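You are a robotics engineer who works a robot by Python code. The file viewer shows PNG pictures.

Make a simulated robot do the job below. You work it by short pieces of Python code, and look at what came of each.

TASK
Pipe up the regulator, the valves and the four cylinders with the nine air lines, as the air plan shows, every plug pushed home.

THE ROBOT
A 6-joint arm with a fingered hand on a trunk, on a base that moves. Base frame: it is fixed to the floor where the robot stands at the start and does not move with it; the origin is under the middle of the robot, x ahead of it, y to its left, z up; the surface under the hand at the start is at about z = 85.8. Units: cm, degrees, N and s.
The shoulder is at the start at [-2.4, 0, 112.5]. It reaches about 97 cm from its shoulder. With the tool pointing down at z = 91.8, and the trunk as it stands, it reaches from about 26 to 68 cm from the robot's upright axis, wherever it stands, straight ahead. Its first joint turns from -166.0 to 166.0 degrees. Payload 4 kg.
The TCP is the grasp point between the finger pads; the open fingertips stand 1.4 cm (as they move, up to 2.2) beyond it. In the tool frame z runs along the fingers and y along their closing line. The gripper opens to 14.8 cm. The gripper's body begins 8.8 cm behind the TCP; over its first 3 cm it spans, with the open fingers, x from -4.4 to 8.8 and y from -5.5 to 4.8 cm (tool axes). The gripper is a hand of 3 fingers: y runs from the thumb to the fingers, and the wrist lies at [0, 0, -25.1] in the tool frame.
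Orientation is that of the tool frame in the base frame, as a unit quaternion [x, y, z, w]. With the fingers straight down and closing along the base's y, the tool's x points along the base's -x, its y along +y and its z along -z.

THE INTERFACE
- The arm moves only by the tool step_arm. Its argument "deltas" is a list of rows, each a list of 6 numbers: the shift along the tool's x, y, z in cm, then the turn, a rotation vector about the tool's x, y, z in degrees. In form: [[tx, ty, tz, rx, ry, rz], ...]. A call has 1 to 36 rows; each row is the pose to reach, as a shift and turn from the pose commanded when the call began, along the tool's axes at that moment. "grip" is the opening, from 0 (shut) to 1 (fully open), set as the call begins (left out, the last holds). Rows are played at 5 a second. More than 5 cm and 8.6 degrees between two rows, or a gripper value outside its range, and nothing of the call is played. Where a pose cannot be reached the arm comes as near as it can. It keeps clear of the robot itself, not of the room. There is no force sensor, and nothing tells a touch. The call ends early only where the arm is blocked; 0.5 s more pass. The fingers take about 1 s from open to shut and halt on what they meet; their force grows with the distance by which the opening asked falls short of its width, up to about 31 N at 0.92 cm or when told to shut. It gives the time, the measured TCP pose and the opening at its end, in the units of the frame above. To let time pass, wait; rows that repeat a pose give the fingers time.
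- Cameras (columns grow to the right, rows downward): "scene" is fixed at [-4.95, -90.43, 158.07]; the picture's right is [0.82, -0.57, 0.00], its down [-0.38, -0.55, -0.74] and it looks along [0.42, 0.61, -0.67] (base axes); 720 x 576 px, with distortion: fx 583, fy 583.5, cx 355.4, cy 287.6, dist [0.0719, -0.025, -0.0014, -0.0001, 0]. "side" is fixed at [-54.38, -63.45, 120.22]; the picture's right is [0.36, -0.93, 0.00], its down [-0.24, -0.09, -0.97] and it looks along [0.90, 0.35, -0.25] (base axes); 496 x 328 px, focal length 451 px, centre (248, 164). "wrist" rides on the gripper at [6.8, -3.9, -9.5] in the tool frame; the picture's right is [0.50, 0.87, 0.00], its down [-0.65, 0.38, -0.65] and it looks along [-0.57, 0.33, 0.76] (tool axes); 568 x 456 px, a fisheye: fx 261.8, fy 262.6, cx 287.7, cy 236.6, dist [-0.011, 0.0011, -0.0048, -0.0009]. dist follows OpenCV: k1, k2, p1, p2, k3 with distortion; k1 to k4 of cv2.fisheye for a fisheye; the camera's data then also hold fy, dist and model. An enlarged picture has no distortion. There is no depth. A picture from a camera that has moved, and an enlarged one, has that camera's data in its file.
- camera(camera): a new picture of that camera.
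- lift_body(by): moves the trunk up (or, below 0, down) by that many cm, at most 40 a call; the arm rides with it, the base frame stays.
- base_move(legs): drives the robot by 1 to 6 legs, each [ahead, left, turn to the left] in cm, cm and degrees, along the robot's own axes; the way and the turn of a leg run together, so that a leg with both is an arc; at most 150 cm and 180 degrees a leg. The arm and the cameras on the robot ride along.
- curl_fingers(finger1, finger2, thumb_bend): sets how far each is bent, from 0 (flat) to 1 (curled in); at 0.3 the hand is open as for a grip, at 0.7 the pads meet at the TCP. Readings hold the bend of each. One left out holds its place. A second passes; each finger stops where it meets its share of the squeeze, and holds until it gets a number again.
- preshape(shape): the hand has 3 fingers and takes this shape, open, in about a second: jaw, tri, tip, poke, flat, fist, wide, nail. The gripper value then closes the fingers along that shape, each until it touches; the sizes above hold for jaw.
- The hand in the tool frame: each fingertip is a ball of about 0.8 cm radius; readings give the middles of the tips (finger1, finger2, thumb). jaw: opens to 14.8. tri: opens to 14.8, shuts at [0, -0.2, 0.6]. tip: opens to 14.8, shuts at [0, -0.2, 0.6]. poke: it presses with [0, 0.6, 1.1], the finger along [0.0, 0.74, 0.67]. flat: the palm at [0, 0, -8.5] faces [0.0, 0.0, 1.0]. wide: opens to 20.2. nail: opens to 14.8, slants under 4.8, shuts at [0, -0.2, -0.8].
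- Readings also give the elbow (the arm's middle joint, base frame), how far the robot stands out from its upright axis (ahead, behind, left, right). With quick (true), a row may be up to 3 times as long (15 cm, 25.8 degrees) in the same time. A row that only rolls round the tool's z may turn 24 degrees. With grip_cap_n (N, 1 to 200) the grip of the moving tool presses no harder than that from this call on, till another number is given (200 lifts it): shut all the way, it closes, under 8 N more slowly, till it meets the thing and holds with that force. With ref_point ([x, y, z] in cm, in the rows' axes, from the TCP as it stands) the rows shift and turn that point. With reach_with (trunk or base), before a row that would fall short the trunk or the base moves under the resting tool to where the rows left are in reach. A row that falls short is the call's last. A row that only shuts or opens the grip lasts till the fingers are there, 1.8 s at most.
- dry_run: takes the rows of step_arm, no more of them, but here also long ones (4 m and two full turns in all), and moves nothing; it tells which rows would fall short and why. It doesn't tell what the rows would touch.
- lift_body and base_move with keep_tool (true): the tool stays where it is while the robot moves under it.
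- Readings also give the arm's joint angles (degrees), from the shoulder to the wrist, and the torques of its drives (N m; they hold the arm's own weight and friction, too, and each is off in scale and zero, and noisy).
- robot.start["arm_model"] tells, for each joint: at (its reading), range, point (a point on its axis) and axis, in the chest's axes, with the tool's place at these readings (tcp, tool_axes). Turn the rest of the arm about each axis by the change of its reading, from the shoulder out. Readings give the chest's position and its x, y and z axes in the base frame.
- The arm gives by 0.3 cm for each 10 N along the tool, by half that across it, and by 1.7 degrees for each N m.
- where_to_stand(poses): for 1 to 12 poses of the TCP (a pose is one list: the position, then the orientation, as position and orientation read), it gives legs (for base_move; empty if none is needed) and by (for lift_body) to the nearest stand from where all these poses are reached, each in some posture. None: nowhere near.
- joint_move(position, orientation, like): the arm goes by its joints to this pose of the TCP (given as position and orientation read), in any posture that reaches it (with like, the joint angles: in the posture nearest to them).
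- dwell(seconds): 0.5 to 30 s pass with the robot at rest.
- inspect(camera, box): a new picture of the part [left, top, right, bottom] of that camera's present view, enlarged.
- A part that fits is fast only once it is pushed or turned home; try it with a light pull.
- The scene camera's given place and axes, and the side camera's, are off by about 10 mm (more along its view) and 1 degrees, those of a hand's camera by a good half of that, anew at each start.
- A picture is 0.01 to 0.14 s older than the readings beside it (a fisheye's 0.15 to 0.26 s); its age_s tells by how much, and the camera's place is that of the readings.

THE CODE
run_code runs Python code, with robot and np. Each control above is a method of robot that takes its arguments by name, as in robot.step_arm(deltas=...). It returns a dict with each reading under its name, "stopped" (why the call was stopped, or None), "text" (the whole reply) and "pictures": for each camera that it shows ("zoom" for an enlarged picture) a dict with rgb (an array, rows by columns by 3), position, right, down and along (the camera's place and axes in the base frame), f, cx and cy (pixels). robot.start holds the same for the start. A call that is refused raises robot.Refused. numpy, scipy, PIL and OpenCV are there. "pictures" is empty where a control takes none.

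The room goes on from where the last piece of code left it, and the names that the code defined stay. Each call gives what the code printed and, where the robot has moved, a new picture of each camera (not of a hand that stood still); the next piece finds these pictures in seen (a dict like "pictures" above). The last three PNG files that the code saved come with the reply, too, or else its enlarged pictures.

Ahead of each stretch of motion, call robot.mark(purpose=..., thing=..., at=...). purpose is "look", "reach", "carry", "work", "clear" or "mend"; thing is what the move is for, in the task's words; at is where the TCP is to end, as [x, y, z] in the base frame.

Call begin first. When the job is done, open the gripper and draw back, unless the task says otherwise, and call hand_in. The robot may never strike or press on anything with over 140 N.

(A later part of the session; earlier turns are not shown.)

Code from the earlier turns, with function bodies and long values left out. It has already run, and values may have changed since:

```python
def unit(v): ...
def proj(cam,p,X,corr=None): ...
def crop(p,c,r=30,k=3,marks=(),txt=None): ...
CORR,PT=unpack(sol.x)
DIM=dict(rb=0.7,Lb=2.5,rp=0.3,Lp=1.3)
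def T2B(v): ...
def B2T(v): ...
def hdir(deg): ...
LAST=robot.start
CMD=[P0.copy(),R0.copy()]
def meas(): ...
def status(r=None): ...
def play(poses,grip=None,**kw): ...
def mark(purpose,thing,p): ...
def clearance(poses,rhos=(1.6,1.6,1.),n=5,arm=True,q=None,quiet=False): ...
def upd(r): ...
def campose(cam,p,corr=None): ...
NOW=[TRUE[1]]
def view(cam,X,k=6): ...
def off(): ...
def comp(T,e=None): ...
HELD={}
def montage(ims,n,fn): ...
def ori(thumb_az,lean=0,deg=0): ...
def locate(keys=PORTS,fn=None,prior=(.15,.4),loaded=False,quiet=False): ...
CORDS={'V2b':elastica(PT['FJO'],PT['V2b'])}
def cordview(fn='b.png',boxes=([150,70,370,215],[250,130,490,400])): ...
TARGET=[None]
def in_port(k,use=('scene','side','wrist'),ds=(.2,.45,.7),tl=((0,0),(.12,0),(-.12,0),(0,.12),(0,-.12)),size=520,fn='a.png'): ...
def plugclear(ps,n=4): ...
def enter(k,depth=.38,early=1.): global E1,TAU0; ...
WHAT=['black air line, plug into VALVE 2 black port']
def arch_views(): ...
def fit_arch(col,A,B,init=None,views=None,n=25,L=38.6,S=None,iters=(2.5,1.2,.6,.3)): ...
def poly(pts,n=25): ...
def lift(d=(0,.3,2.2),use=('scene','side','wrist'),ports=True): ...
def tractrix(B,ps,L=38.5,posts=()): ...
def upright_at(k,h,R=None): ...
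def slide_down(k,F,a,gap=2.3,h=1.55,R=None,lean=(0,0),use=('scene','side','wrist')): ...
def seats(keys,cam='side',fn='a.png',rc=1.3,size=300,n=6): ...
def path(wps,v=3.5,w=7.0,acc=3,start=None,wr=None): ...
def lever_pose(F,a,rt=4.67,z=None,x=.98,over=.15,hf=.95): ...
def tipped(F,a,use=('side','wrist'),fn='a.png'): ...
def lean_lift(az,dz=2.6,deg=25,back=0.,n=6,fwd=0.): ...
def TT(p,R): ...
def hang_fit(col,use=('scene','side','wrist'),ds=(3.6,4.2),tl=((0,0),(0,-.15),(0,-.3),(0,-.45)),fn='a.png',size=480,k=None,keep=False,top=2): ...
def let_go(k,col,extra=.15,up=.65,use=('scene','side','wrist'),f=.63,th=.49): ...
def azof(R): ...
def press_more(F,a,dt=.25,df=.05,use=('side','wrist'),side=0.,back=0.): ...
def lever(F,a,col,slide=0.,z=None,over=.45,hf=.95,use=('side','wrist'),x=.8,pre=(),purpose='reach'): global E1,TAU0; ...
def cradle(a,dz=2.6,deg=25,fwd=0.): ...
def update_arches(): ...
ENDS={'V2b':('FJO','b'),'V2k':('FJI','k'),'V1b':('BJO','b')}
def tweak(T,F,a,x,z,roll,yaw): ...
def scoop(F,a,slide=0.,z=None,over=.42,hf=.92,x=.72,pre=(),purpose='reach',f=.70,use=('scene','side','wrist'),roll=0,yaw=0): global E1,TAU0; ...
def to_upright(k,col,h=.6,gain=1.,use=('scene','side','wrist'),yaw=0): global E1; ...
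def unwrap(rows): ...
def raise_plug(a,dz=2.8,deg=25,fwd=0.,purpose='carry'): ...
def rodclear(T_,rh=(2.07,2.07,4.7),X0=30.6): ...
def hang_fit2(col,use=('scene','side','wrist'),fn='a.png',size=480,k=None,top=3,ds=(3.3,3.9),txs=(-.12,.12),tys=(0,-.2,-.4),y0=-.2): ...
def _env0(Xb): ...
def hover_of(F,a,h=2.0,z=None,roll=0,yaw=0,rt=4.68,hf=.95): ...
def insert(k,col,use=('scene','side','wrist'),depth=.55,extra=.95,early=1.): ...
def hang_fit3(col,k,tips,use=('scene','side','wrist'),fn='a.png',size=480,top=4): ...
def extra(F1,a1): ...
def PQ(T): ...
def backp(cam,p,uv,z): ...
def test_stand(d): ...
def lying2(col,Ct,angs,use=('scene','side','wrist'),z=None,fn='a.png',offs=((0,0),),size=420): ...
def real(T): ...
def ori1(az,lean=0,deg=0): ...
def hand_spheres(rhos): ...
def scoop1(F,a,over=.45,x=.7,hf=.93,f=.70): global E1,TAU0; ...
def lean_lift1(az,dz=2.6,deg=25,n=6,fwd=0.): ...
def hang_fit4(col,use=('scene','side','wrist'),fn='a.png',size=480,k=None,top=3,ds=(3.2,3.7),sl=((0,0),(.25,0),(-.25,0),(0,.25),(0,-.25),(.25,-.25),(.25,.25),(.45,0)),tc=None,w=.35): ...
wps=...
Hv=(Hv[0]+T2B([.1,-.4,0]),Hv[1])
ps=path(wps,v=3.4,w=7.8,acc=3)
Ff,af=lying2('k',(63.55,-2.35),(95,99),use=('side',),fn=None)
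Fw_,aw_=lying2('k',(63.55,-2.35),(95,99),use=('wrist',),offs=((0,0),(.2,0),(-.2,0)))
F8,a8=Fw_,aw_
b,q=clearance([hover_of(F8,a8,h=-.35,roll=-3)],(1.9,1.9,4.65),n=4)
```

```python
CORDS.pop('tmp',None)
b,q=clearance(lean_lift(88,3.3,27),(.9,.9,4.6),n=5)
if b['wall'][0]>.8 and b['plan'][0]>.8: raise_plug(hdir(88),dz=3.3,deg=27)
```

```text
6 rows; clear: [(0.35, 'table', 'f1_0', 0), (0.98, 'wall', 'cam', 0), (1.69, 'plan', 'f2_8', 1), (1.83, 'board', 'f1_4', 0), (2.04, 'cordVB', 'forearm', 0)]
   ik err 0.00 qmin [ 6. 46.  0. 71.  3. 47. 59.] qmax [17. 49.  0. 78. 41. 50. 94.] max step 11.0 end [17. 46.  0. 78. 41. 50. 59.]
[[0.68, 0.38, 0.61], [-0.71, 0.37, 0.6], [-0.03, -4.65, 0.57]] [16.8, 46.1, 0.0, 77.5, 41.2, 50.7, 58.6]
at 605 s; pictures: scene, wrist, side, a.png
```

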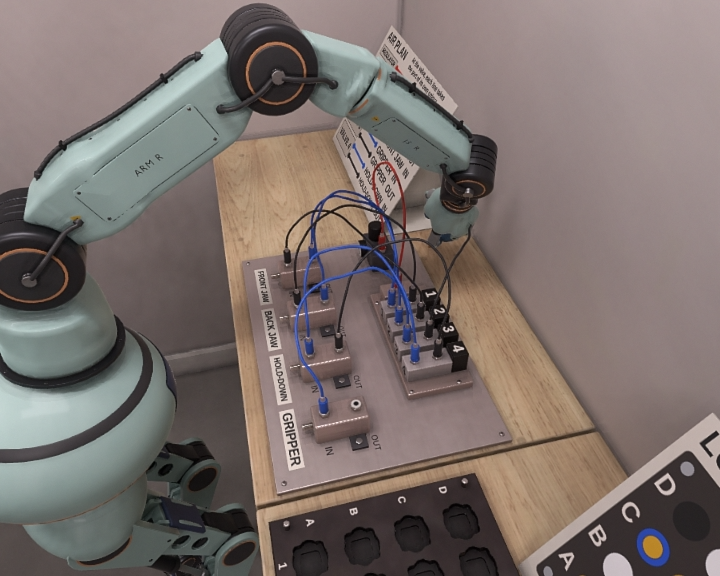

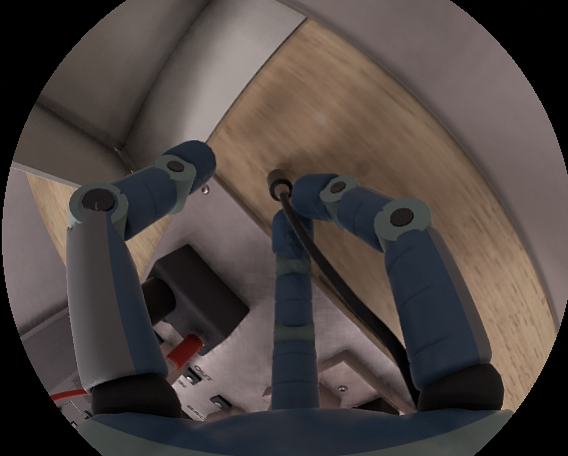

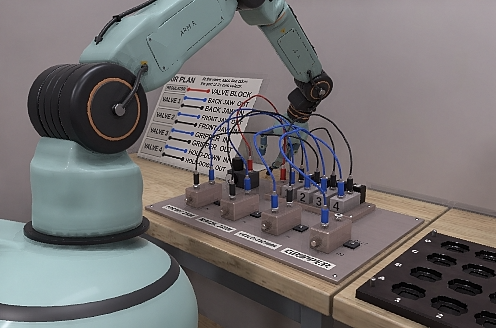

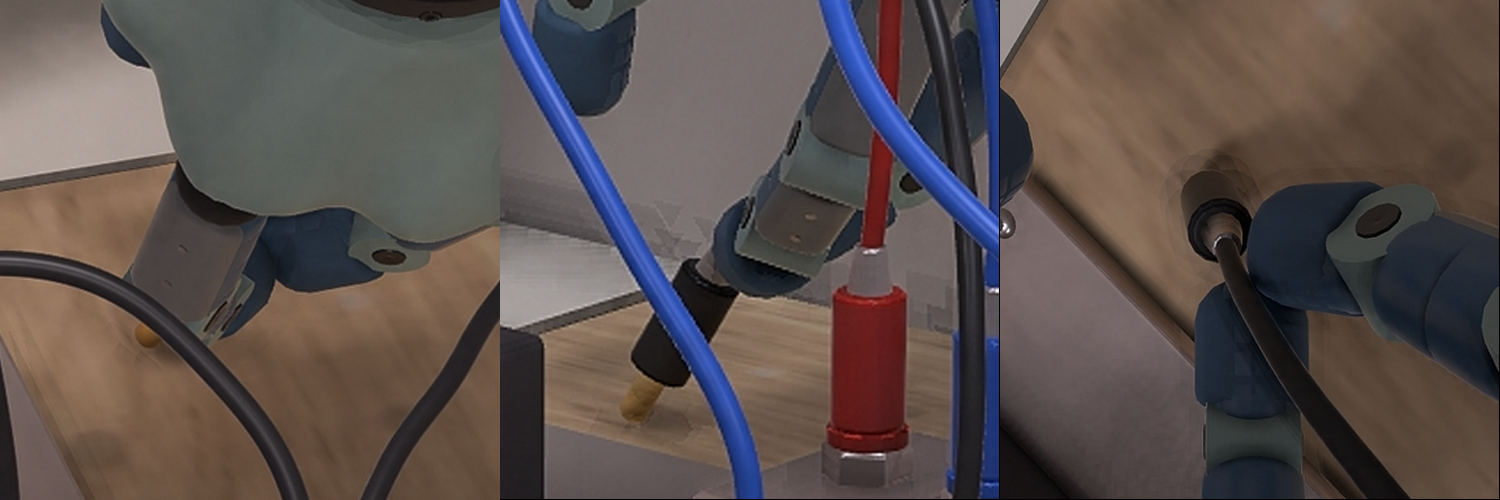

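```python
upd(robot.curl_fingers(thumb_bend=.697)); status(); NOW[0]=(meas()[0]+T2B([0,.2,0]),meas()[1]); F,a=hang_fit4('k',use=('side','wrist'),ds=(3.6,4.1),sl=((0,0),(-.2,0),(-.35,0),(-.2,-.15)))
def poly3(P,n=25):
    P=np.array(P,float); return T2B(np.array([[np.interp(t,np.linspace(0,1,len(P)),c) for c in P.T] for t in np.linspace(0,1,n)]))
ENDS['V4k']=('HDO','k'); CORDS['V4k']=fit_arch('k','HDO','V4k',init=poly3([(38.83,-28.7,94),(39.3,-28,98.6),(40.8,-27,103),(44,-26.5,106.3),(48,-27.5,107),(51.3,-29.8,105.5),(53,-32,102.3),(53.3,-33.5,98.6),(53.1,-33.9,94.1)]))
CORDS['V3b']=fit_arch('b','GRI','V3b',init=poly3([(34.25,-39.9,94),(33,-37.5,97.8),(32.2,-33.5,100),(34,-29.3,102),(38,-27,103.7),(43,-26.3,104),(47.3,-27,102.3),(49,-28.9,98.7),(49.5,-29.7,94.1)]))
CORDS['V4b']=fit_arch('b','HDI','V4b',init=CORDS['V4b']); update_arches(); cordview()
for k in ('V4k','V3b','V4b'): print(k,B2T(CORDS[k])[::3].round(1).tolist())
```

```text
t 606.3 stopped None TCP(table) [64.1  -5.44 90.14] err [ 0.05 -0.06  0.11] [ 0.22 -0.25  0.42] gap 0.22 bend [0.7, 0.7, 0.69]
   tips [[0.68, 0.38, 0.61], [-0.65, 0.5, 0.6], [0.0, -1.17, 0.73]] q [16.8, 46.1, 0.0, 77.4, 41.1, 50.8, 58.6] tau [-0.04, -23.74, -0.34, -4.64, 0.46, 0.12, -0.08]
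  73 [52, 28, 3, 14, 0, 0] tip [63.21 -2.07 85.2 ] axis [-0.16   0.49  -0.857] F [-0.91 -0.53  4.64] [-0.21 -0.05  0.98] boot [-0.23 -0.37  1.53]
  71 [51, 28, 4, 16, 0, 0] tip [63.17 -2.13 85.17] axis [-0.191  0.452 -0.872] F [-0.92 -0.51  4.63] [-0.25 -0.02  0.97] boot [-0.12 -0.46  1.55]
  66 [50, 31, 3, 11, 0, 0] tip [62.64 -2.52 85.34] axis [-0.349  0.367 -0.862] F [-1.26 -0.39  4.34] [-0.42  0.03  0.91] boot [ 0.06 -0.47  1.45]
V4k [[38.8, -28.7, 94.0], [39.9, -27.8, 98.6], [41.8, -25.6, 102.4], [45.3, -24.4, 105.4], [50.0, -24.6, 106.3], [54.1, -26.5, 105.5], [55.2, -29.9, 102.4], [54.5, -32.7, 98.6], [53.1, -33.9, 94.1]]
V3b [[34.2, -39.9, 94.0], [32.9, -38.2, 98.2], [32.0, -34.2, 100.8], [33.6, -30.3, 103.0], [37.7, -28.2, 104.3], [42.5, -27.6, 104.6], [46.8, -28.0, 102.9], [48.8, -29.2, 98.8], [49.5, -29.7, 94.1]]
V4b [[34.2, -28.7, 94.0], [34.5, -26.7, 98.3], [35.3, -23.1, 101.5], [38.7, -20.8, 103.6], [43.2, -21.9, 104.5], [46.7, -25.0, 104.0], [48.4, -28.9, 101.8], [49.0, -32.5, 98.7], [49.5, -33.9, 94.1]]
at 606 s; pictures: scene, wrist, side, a.png, b.png
```

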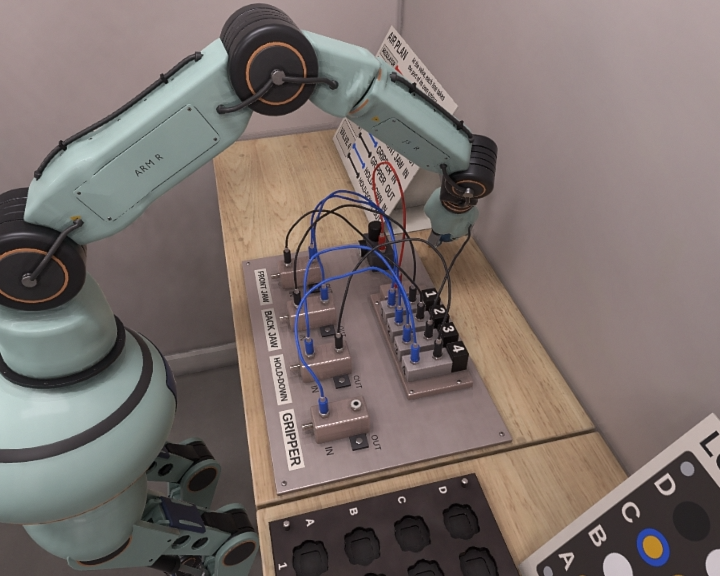

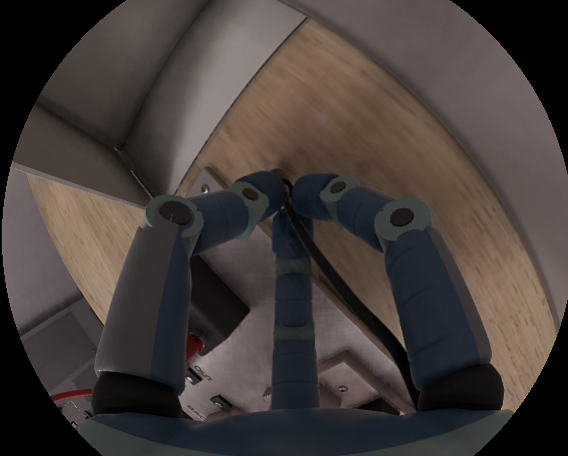

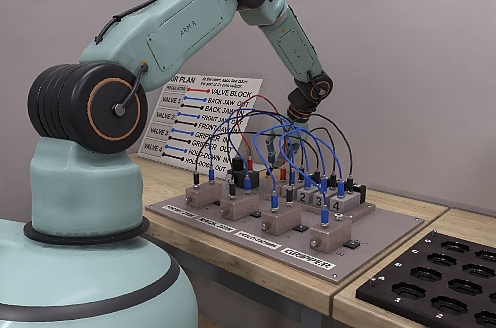

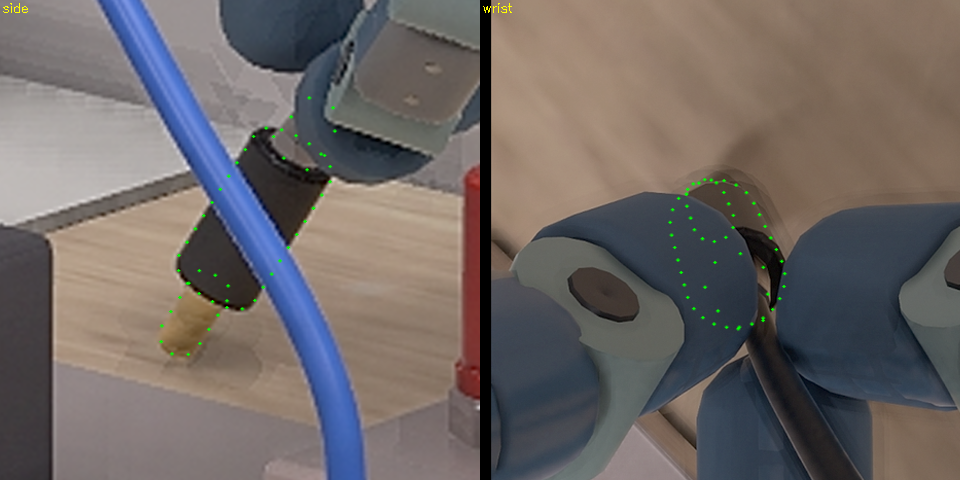

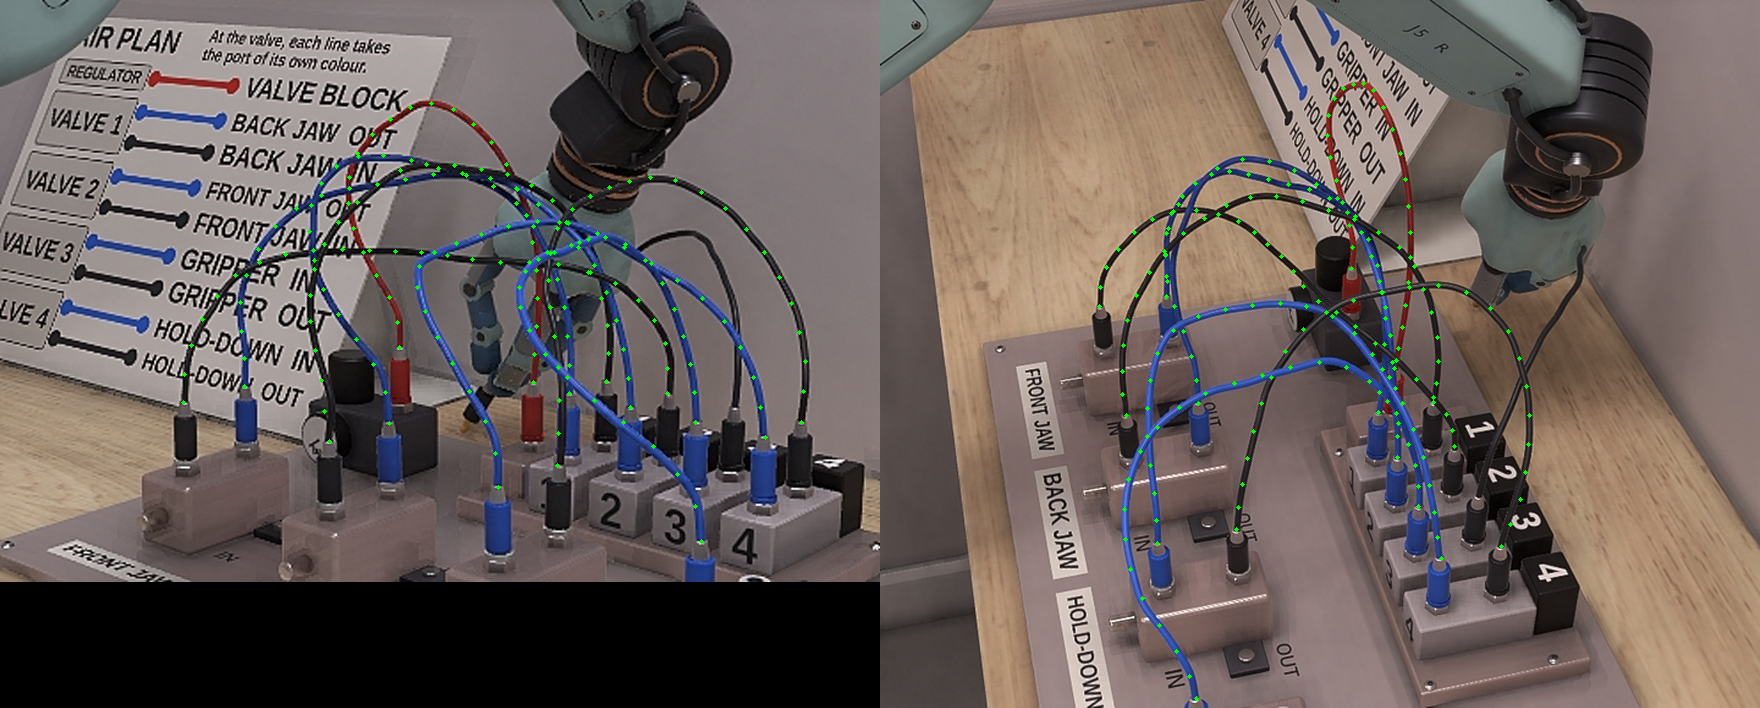

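```python
aw=HELD['aw']; g=(CMD[0]+unit(aw+[0,0,-.5])*.6,CMD[1]); ps=[((CMD[0]+g[0])/2,CMD[1]),g,g]
mark('work',WHAT[0],g[0]); play(ps); status(); NOW[0]=(meas()[0]+T2B([0,.2,0]),meas()[1]); F,a=hang_fit4('k',use=('side','wrist'),ds=(3.2,3.7),sl=((0,0),(-.2,0),(-.35,0),(-.2,-.15)))
Hs=dict(HELD); HELD['F'],HELD['a']=np.array([-.1,-.2,4.25]),unit(np.array([-.03,-.04,1]))
H=comp(upright_at('GRO',1.3,ori(225)),(T2B([0,.05,-.1]),np.eye(3))); print(B2T(H[0]).round(2))
wps=[TT((63.5,-8.5,97.5),ori(98,-100,15)),TT((60.5,-16.5,109),ori(106,-130,4)),TT((54,-23.5,115.5),ori(130)),TT((46,-31,114.8),ori(175)),TT((40.3,-38.5,107.5),ori(212,225,1)),H]
ps=path(wps,v=2.8,w=6.5,acc=3); b,q=clearance(ps,(.9,.9,.9),n=7); plugclear(ps,5)
```

```text
t 607.0 stopped None TCP(table) [64.04 -5.15 89.52] err [0.05 0.03 0.05] [ 0.19 -0.11  0.33] gap 0.22 bend [0.7, 0.7, 0.69]
   tips [[0.68, 0.38, 0.61], [-0.65, 0.5, 0.6], [0.0, -1.17, 0.73]] q [16.5, 46.7, 0.0, 77.4, 41.4, 50.2, 58.4] tau [-0.08, -24.47, -0.2, -4.48, 0.41, 0.08, -0.03]
  34 [33, 20, 1, 24, 4, 0] tip [63.15 -1.51 84.92] axis [-0.172  0.522 -0.835] F [-0.82 -0.88  4.48] [-0.22 -0.09  0.97] boot [-0.13 -0.59  1.39]
  20 [28, 16, 0, 7, 0, 0] tip [62.91 -2.71 85.32] axis [-0.28   0.369 -0.886] F [-0.98 -0.23  3.57] [-0.35  0.05  0.94] boot [ 0.13 -0.38  0.6 ]
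  19 [26, 20, 0, 2, 0, 0] tip [62.74 -2.36 85.93] axis [-0.314  0.471 -0.825] F [-1.02 -0.7   3.21] [-0.36 -0.07  0.93] boot [ 0.14 -0.46  0.25]
[ 38.88 -39.95  97.78]
32 rows; clear: [(1.23, 'wall', 'cam', 1), (3.16, 'table', 'f1_0', 0), (3.4, 'board', 'f1_4', 0), (3.53, 'cordV3b', 'f2_1', 31), (3.76, 'plugGRI', 'f2_0', 31), (4.23, 'cordVB', 'forearm', 0), (5.11, 'plan', 'f2_8', 0)]
   ik err 0.00 qmin [ 15.   4.   0.  75.   3.  42. -83.] qmax [ 50.  46.   0. 120.  40.  75.  79.] max step 9.0 end [ 50.  14.   0. 120.  13.  42. -83.]
   plug: [(0.18, 'table'), (1.49, 'portGRO'), (2.34, 'GR'), (3.6, 'cordV4k'), (3.97, 'plugGRI')]
at 607 s; pictures: scene, wrist, side, a.png
```

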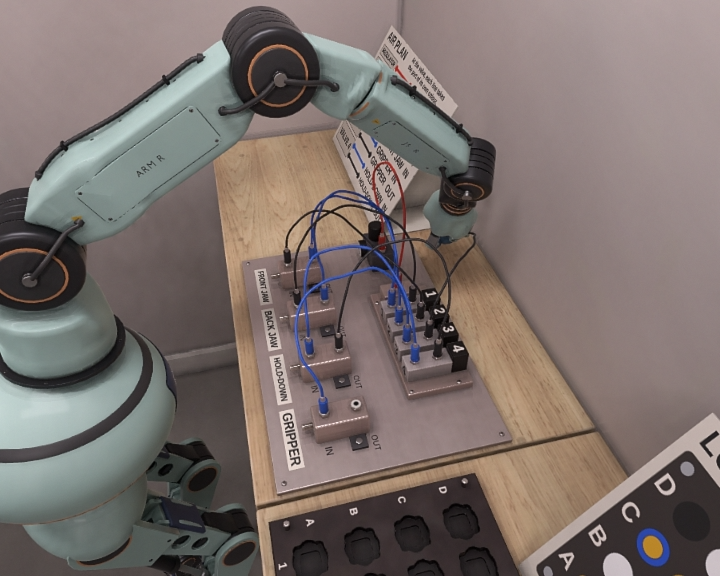

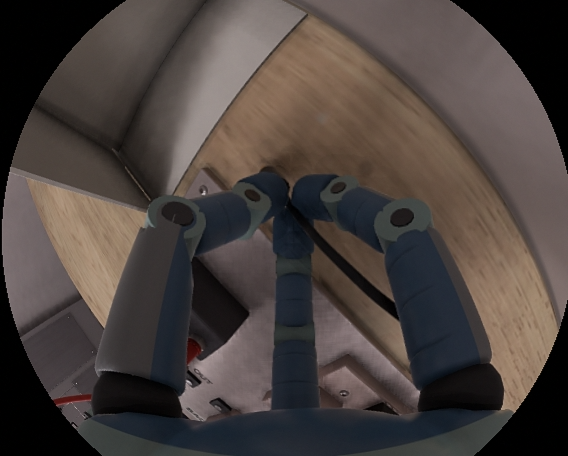

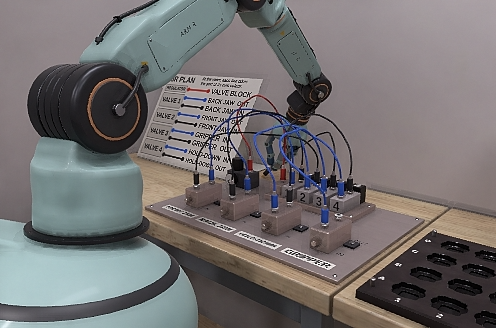

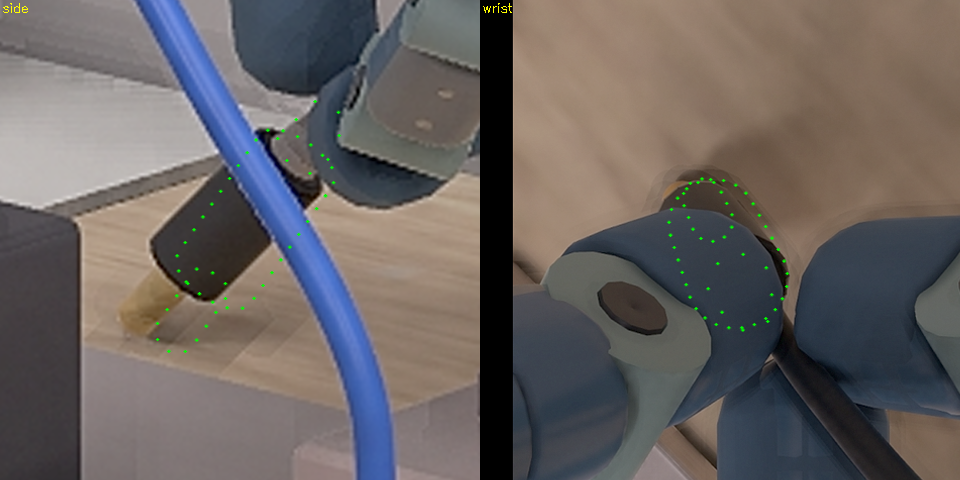

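```python
HELD['F'],HELD['a']=np.array([-.2,-.5,4.65]),unit(np.array([-.05,-.08,1]))
H=comp(upright_at('GRO',1.3,ori(225)),(T2B([0,.05,-.1]),np.eye(3))); print(B2T(H[0]).round(2))
wps=[TT((63.5,-8.3,97.5),ori(98,-100,15)),TT((60.5,-16.5,109.3),ori(106,-130,4)),TT((54,-23.5,115.8),ori(130)),TT((46,-31,115),ori(175)),TT((40.3,-38.5,107.8),ori(212,225,3)),H]
ps=path(wps,v=2.8,w=6.5,acc=3); b,q=clearance(ps,(.9,.9,.9),n=4); plugclear(ps,4)
mark('carry',WHAT[0],H[0]); play(ps+ps[-1:]*2); status(); E1=off(); NOW[0]=(CMD[0]+E1[0],E1[1]@CMD[1]); TARGET[0]='GRO'; locate(); F,a=hang_fit4('k',k='GRO',ds=(3.6,4.1),sl=((0,0),(.2,0),(-.2,0),(0,-.2),(-.2,-.2),(.2,-.2),(0,.15)))
```

```text
[ 38.95 -39.88  98.21]
32 rows; clear: [(1.23, 'wall', 'cam', 1), (3.17, 'table', 'f1_0', 0), (3.41, 'board', 'f1_4', 0), (3.74, 'cordV3b', 'f2_1', 31)]
   ik err 0.00 qmin [ 15.   3.   0.  74.   3.  44. -87.] qmax [ 51.  46.   0. 119.  40.  76.  79.] max step 10.0 end [ 51.  14.   0. 119.  16.  44. -87.]
   plug: [(-0.03, 'table'), (1.49, 'portGRO'), (2.34, 'GR'), (3.49, 'cordV4k')]
t 613.9 stopped None TCP(table) [ 39.21 -40.04  98.06] err [ 0.26 -0.16 -0.15] [ 0.06 -0.26 -0.12] gap 0.2 bend [0.7, 0.7, 0.69]
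   tips [[0.68, 0.38, 0.61], [-0.65, 0.5, 0.6], [0.0, -1.17, 0.73]] q [51.6, 14.8, 0.0, 119.0, 16.3, 44.1, -87.2] tau [0.93, -14.55, -0.3, -3.51, 0.01, 0.0, 0.04]
   target hole 0.70 [272.5 311.9] [272.4 311.7]
located by 1 ports: true-cmd [ 0.27  0.02 -0.15] [ 0.22 -0.26 -0.13] res 0.0
  167 [46, 20, 0, 61, 31, 0, 29, 12, 0] tip [ 0.15 -0.57  1.28] axis [-0.029 -0.083 -0.996] F [-0.46 -0.89  4.58] [-0.09 -0.16  0.98] boot [-0.18 -0.37  1.46]
  163 [46, 20, 0, 61, 31, 0, 29, 12, 0] tip [ 0.16 -0.57  1.28] axis [-0.026 -0.08  -0.996] F [-0.46 -0.89  4.58] [-0.09 -0.16  0.98] boot [-0.18 -0.39  1.45]
  137 [45, 18, 0, 61, 30, 0, 29, 10, 0] tip [ 0.2  -0.55  1.29] axis [-0.001 -0.066 -0.998] F [-0.47 -0.88  4.57] [-0.09 -0.13  0.99] boot [-0.16 -0.46  1.43]
at 614 s; pictures: scene, wrist, side, a.png
```

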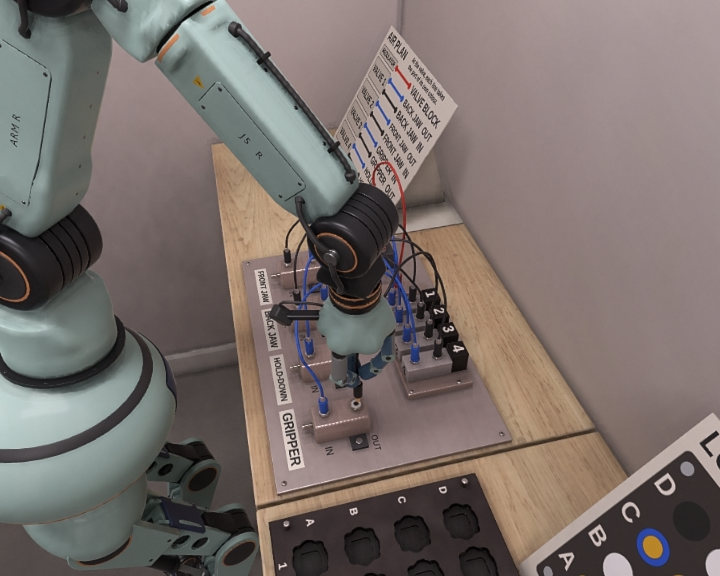

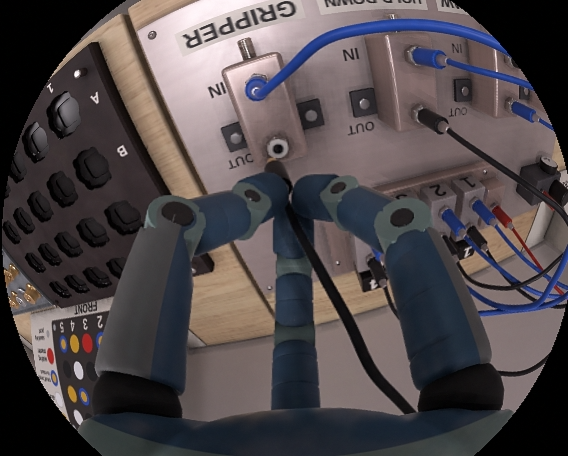

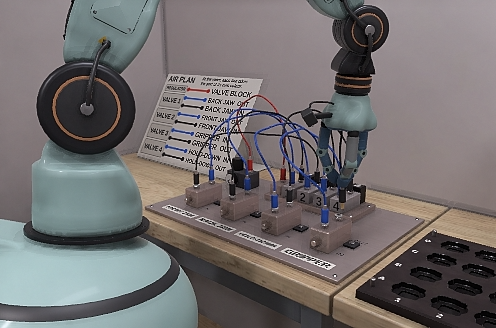

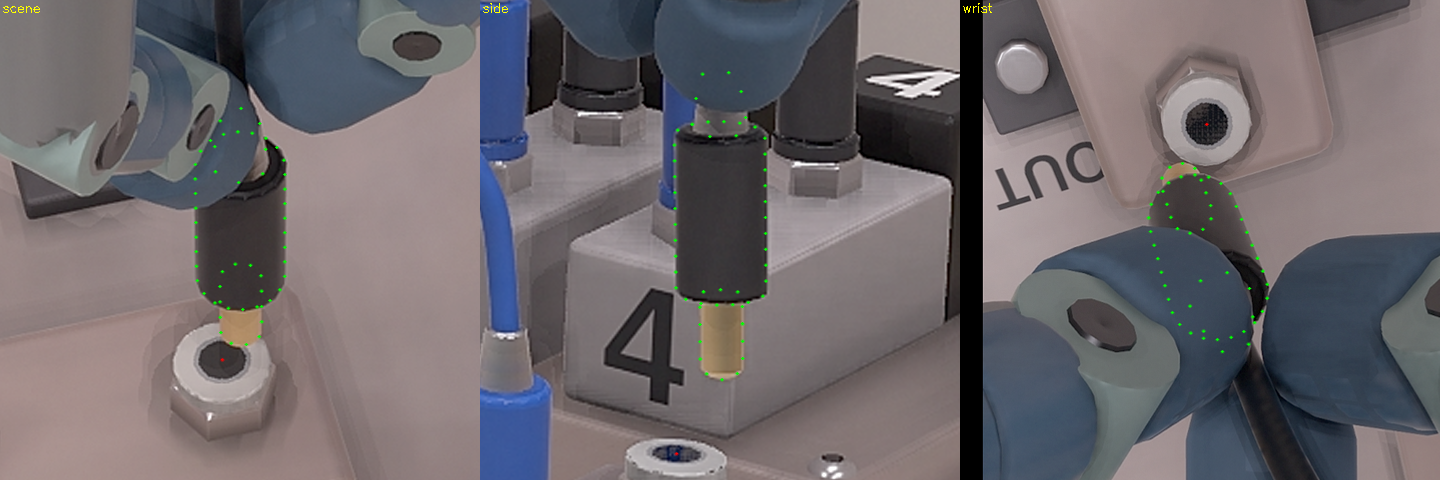

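```python
F,a=to_upright('GRO','k',h=.5,gain=1.0); print(LAST['fingertips'])
```

```text
3 rows; clear: [(3.08, 'cordV3b', 'f2_1', 2), (3.32, 'plugGRI', 'f2_0', 2), (4.99, 'portGRO', 'f2_0', 2), (5.73, 'portGRI', 'f2_0', 2)]
   ik err 0.00 qmin [ 52.  15.   0. 119.  18.  44. -95.] qmax [ 54.  16.   0. 120.  23.  45. -89.] max step 5.0 end [ 54.  16.   0. 120.  23.  45. -95.]
   target hole 0.63 [278.5 311.4] [279.8 305.3]
located by 1 ports: true-cmd [ 0.24  0.16 -0.06] [ 0.34 -0.28 -0.13] res 0.0
  171 [45, 18, 0, 61, 30, 0, 30, 14, 0] tip [-0.07  0.02  0.47] axis [-0.021 -0.02  -1.   ] F [-0.52 -0.98  4.67] [-0.09 -0.19  0.98]
  171 [45, 18, 0, 61, 30, 0, 30, 14, 0] tip [-0.07  0.03  0.47] axis [-0.021 -0.019 -1.   ] F [-0.52 -0.98  4.67] [-0.09 -0.19  0.98]
[[0.68, 0.38, 0.61], [-0.65, 0.5, 0.6], [0.0, -1.17, 0.73]]
at 615 s; pictures: scene, wrist, side, a.png
```

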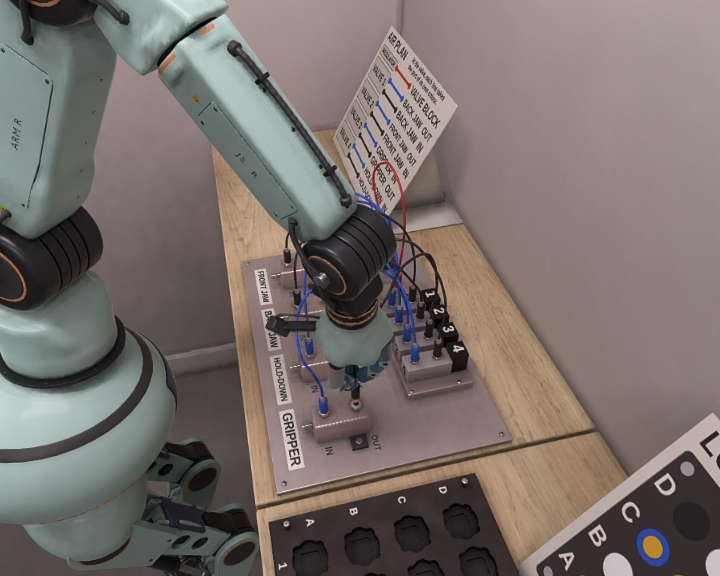

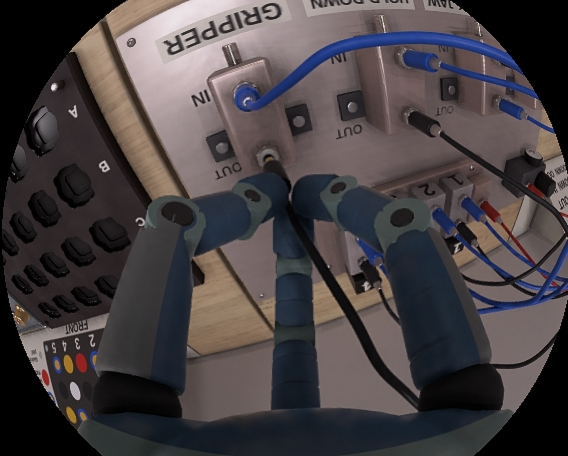

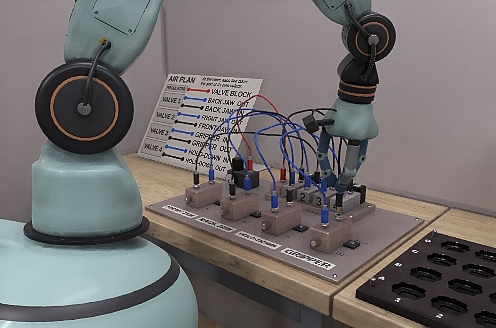

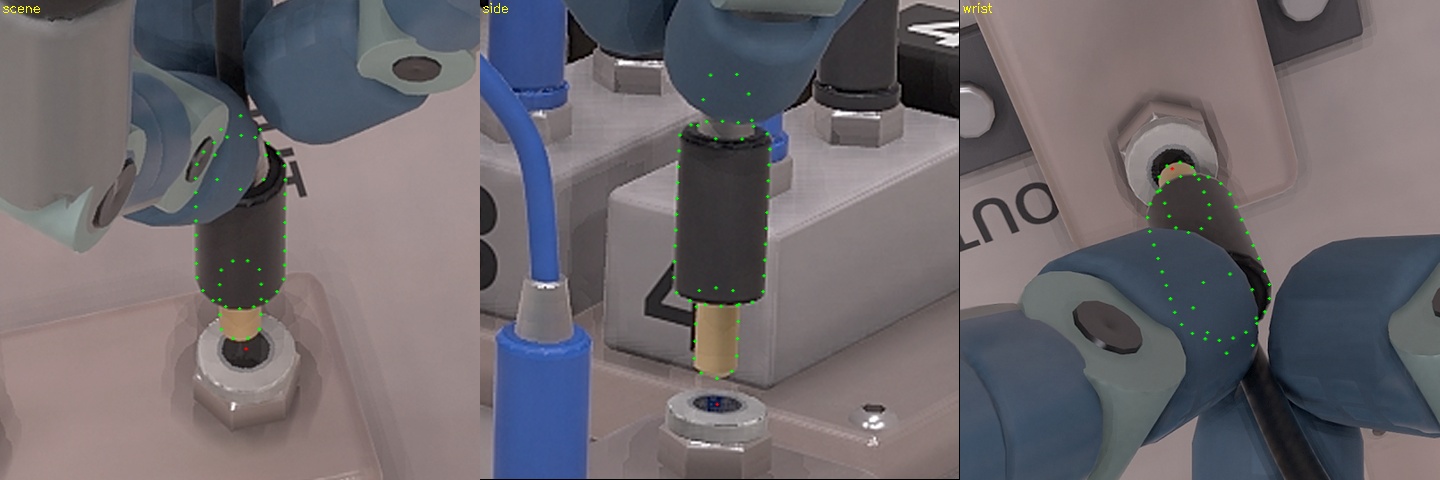

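```python
from PIL import Image
ims=[]
for cam in ('scene','side','wrist'):
    v=view(cam,PT['GRO']+[0,0,3.0],12 if cam!='wrist' else 9)
    ims.append(np.array(Image.fromarray(v['rgb']).resize((600,600))))
Image.fromarray(np.hstack(ims)).save('a.png')
print(status())
print(B2T(HELD['Fw']+HELD['aw']*DIM['Lp']-PT['GRO']), DIM)
print(LAST['fingertips'])
```

```text
t 615.2 stopped None TCP(table) [ 38.79 -39.82  97.46] err [ 0.17 -0.02  0.01] [ 0.27 -0.24 -0.05] gap 0.2 bend [0.7, 0.7, 0.69]
   tips [[0.68, 0.38, 0.61], [-0.65, 0.5, 0.6], [0.0, -1.17, 0.73]] q [54.4, 16.4, 0.0, 119.3, 23.3, 45.5, -95.5] tau [0.69, -14.4, -0.54, -4.05, 0.07, 0.05, 0.04]
None
[-0.071  0.024  0.469] {'rb': 0.625, 'Lb': 2.4, 'rp': 0.295, 'Lp': 1.19, 'rk': 0.39, 'rk2': 0.27, 'Lk': 0.78}
[[0.68, 0.38, 0.61], [-0.65, 0.5, 0.6], [0.0, -1.17, 0.73]]
at 615 s; pictures: a.png
```

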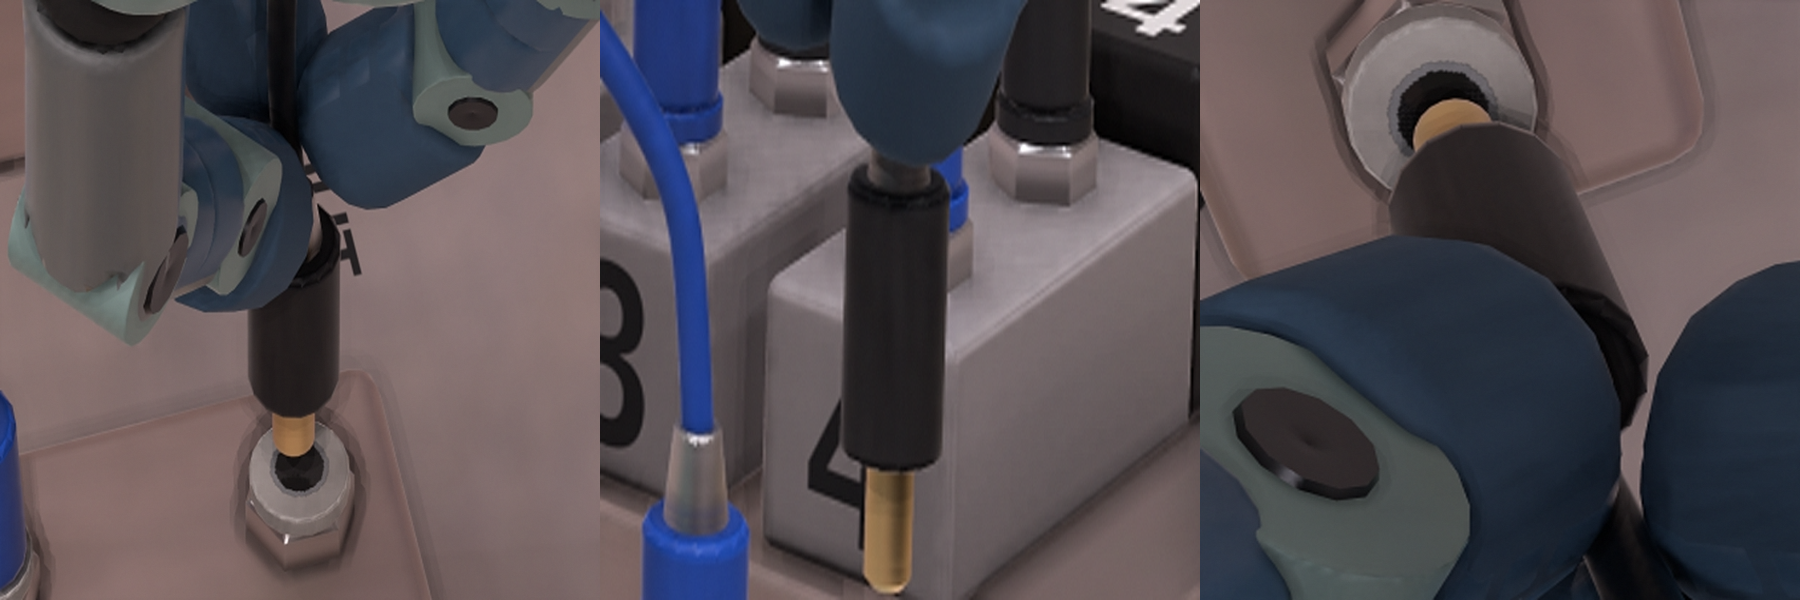

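```python
enter('GRO',depth=.85,early=0.)
F,a=in_port('GRO',use=('scene','side','wrist'),ds=(.1,.35,.55,.8),tl=((0,0),(.1,0),(-.1,0)),fn='b.png')
tip=F+a*1.19-PT['GRO']; print(B2T(tip).round(2),B2T(a).round(3))
T=NOW[0]; print('F in tool',((F-T[0])@T[1]).round(2))
status()
```

```text
tips [[0.68, 0.38, 0.61], [-0.65, 0.5, 0.6], [-0.06, -0.93, 0.6]] force [ 0.1 -0.1  4.8]
  109 [35, 17, 0, 54, 20, 0, 27, 5, 0] tip-port [-0.14 -0.22 -0.06] axis [-0.004 -0.052 -0.999]
  108 [38, 16, 0, 53, 20, 0, 26, 6, 0] tip-port [-0.15 -0.23 -0.07] axis [-0.022 -0.06  -0.998]
  108 [37, 18, 0, 54, 21, 0, 24, 8, 0] tip-port [-0.16 -0.22 -0.08] axis [-0.029 -0.052 -0.998]
[-0.14 -0.22 -0.06] [-0.004 -0.052 -0.999]
F in tool [-0.47 -0.99  4.03]
t 616.7 stopped None TCP(table) [ 38.75 -39.87  96.4 ] err [ 0.05 -0.04  0.26] [ 0.27 -0.24 -0.05] gap 0.11 bend [0.7, 0.7, 0.69]
   tips [[0.68, 0.38, 0.61], [-0.65, 0.5, 0.6], [-0.06, -0.93, 0.6]] q [54.4, 17.6, 0.0, 119.7, 24.0, 44.0, -96.4] tau [0.56, -13.08, -0.09, -2.32, -0.05, -0.09, 0.0]
at 617 s; pictures: scene, wrist, side, b.png
```

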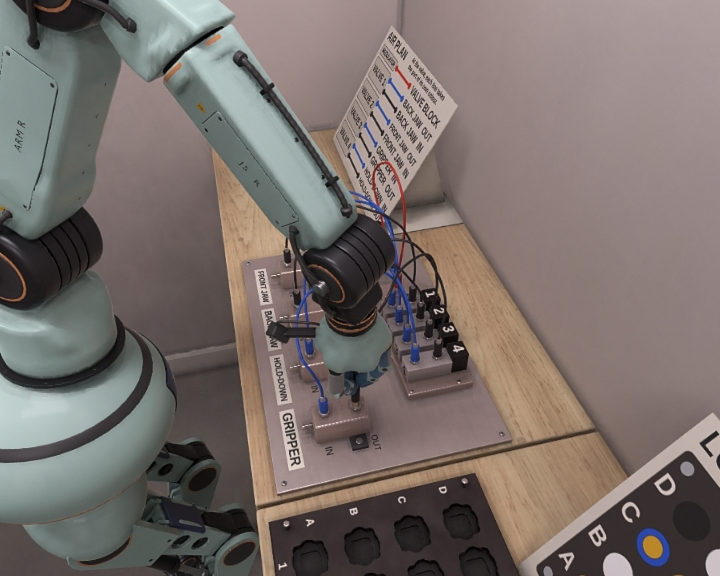

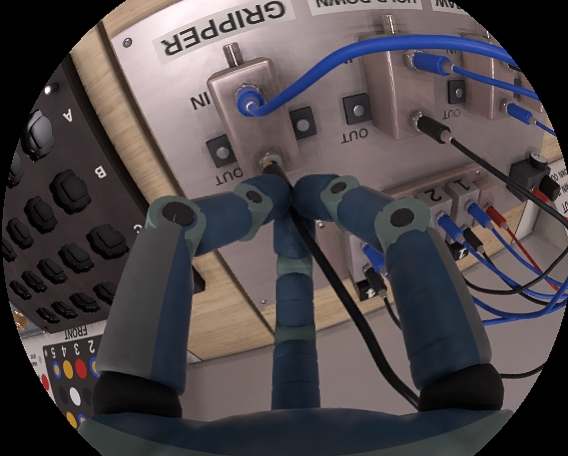

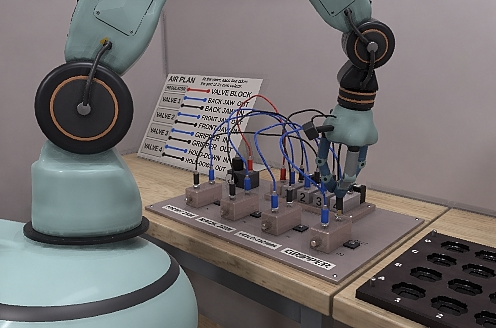

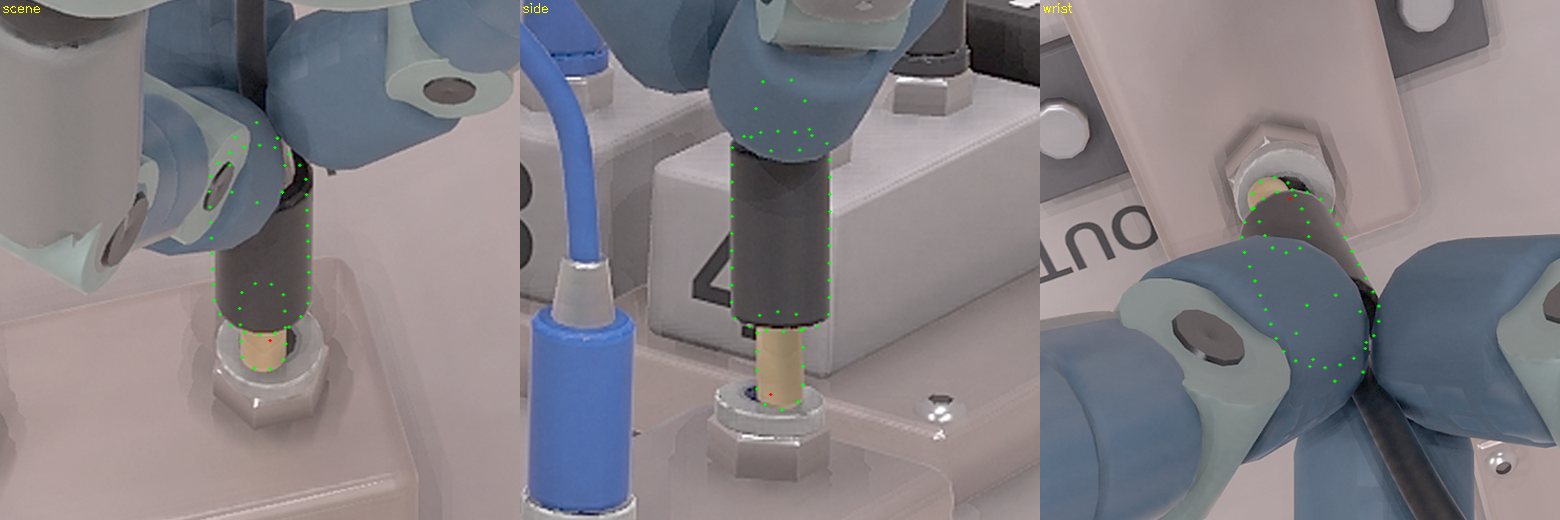

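```python
p,R=CMD[0].copy(),CMD[1].copy()
sh=T2B([.14,.2,0])
ps=[(p+[0,0,.4],R),(p+[0,0,.7]+sh*.4,R),(p+[0,0,.75]+sh,R),(p+[0,0,.75]+sh,R)]
mark('mend',WHAT[0],ps[-1][0]); play(ps); status(); locate(prior=(.1,.25),quiet=True)
```

```text
t 617.6 stopped None TCP(table) [ 38.84 -39.71  97.07] err [ 0.01 -0.08  0.18] [ 0.27 -0.24 -0.05] gap 0.16 bend [0.69, 0.69, 0.69]
   tips [[0.66, 0.36, 0.72], [-0.65, 0.5, 0.6], [0.01, -1.05, 0.58]] q [54.1, 16.8, 0.0, 119.4, 23.5, 44.9, -95.5] tau [0.44, -14.34, -0.68, -3.13, 0.14, 0.13, -0.06]
at 618 s; pictures: scene, wrist, side, 3471_zoom.png, 3472_zoom.png
```

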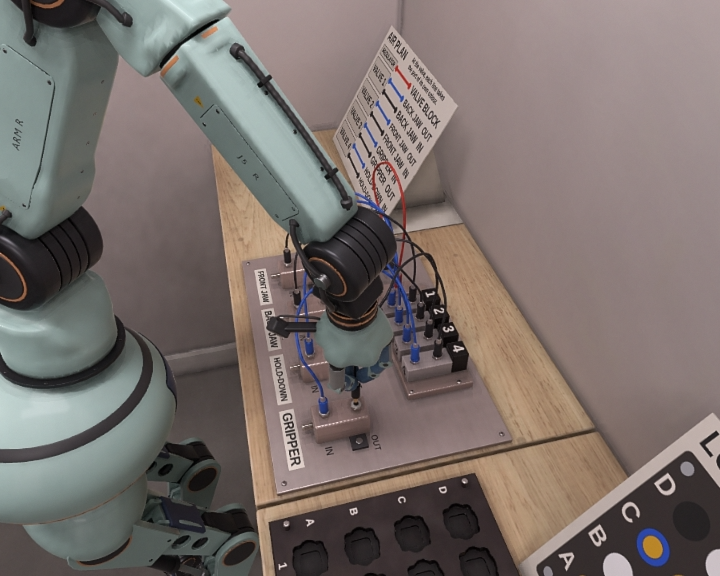

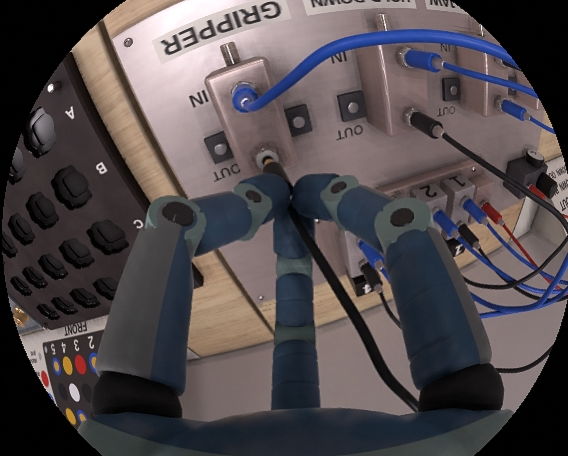

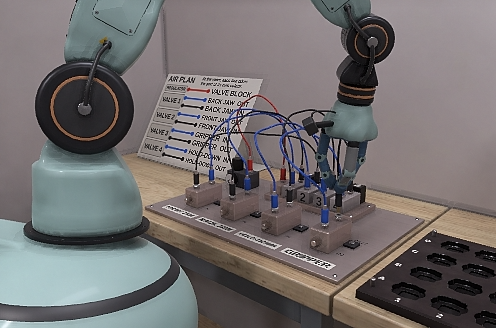

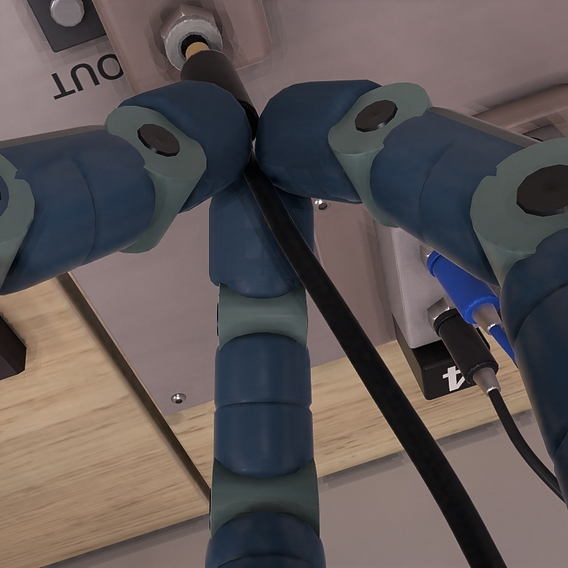

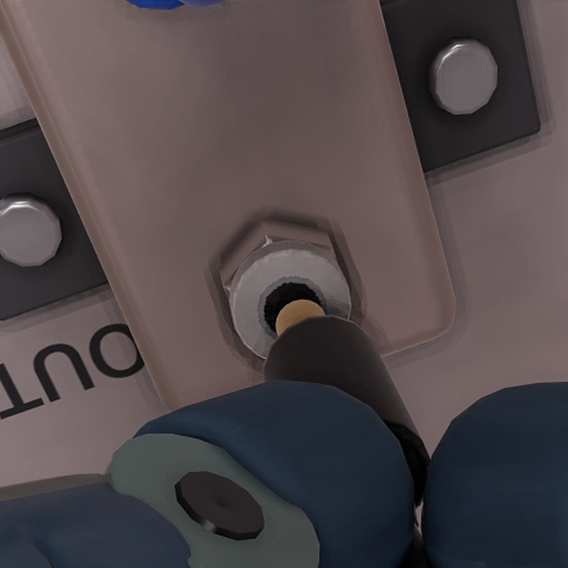

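```python
HELD['F']=np.array([-.47,-.99,4.05])
F,a=hang_fit('k',keep=True,k='GRO',size=600)
ims=[]
for cam in ('scene','side','wrist'):
    v=view(cam,PT['GRO']+[0,0,.5],6 if cam!='wrist' else 4.5)
    o,Rc=campose(cam,v); r=1.4*v['f']/((PT['GRO']-o)@Rc)[2]
    pp={**v,'rgb':v['rgb'].copy()}
    uv=proj(cam,v,np.array([PT['GRO']+[0,0,z] for z in (0,.2,.4,.6,.8,1.)]))
    for u in uv: pp['rgb'][int(round(u[1])),int(round(u[0]))]=(255,0,0)
    ims.append(crop(pp,uv[2],r=r,k=300/r,txt=cam))
montage(ims,3,'b.png')
```

```text
127 [41, 19, 0, 58, 31, 0, 27, 14, 0] tip [-0.04  0.07  0.47] axis [-0.027 -0.028 -0.999] F [-0.4  -1.    4.25] [-0.09 -0.2   0.97]
  124 [41, 19, 0, 58, 31, 0, 28, 14, 0] tip [-0.04  0.05  0.47] axis [-0.031 -0.039 -0.999] F [-0.41 -1.01  4.24] [-0.09 -0.21  0.97]
at 618 s; pictures: a.png, b.png
```

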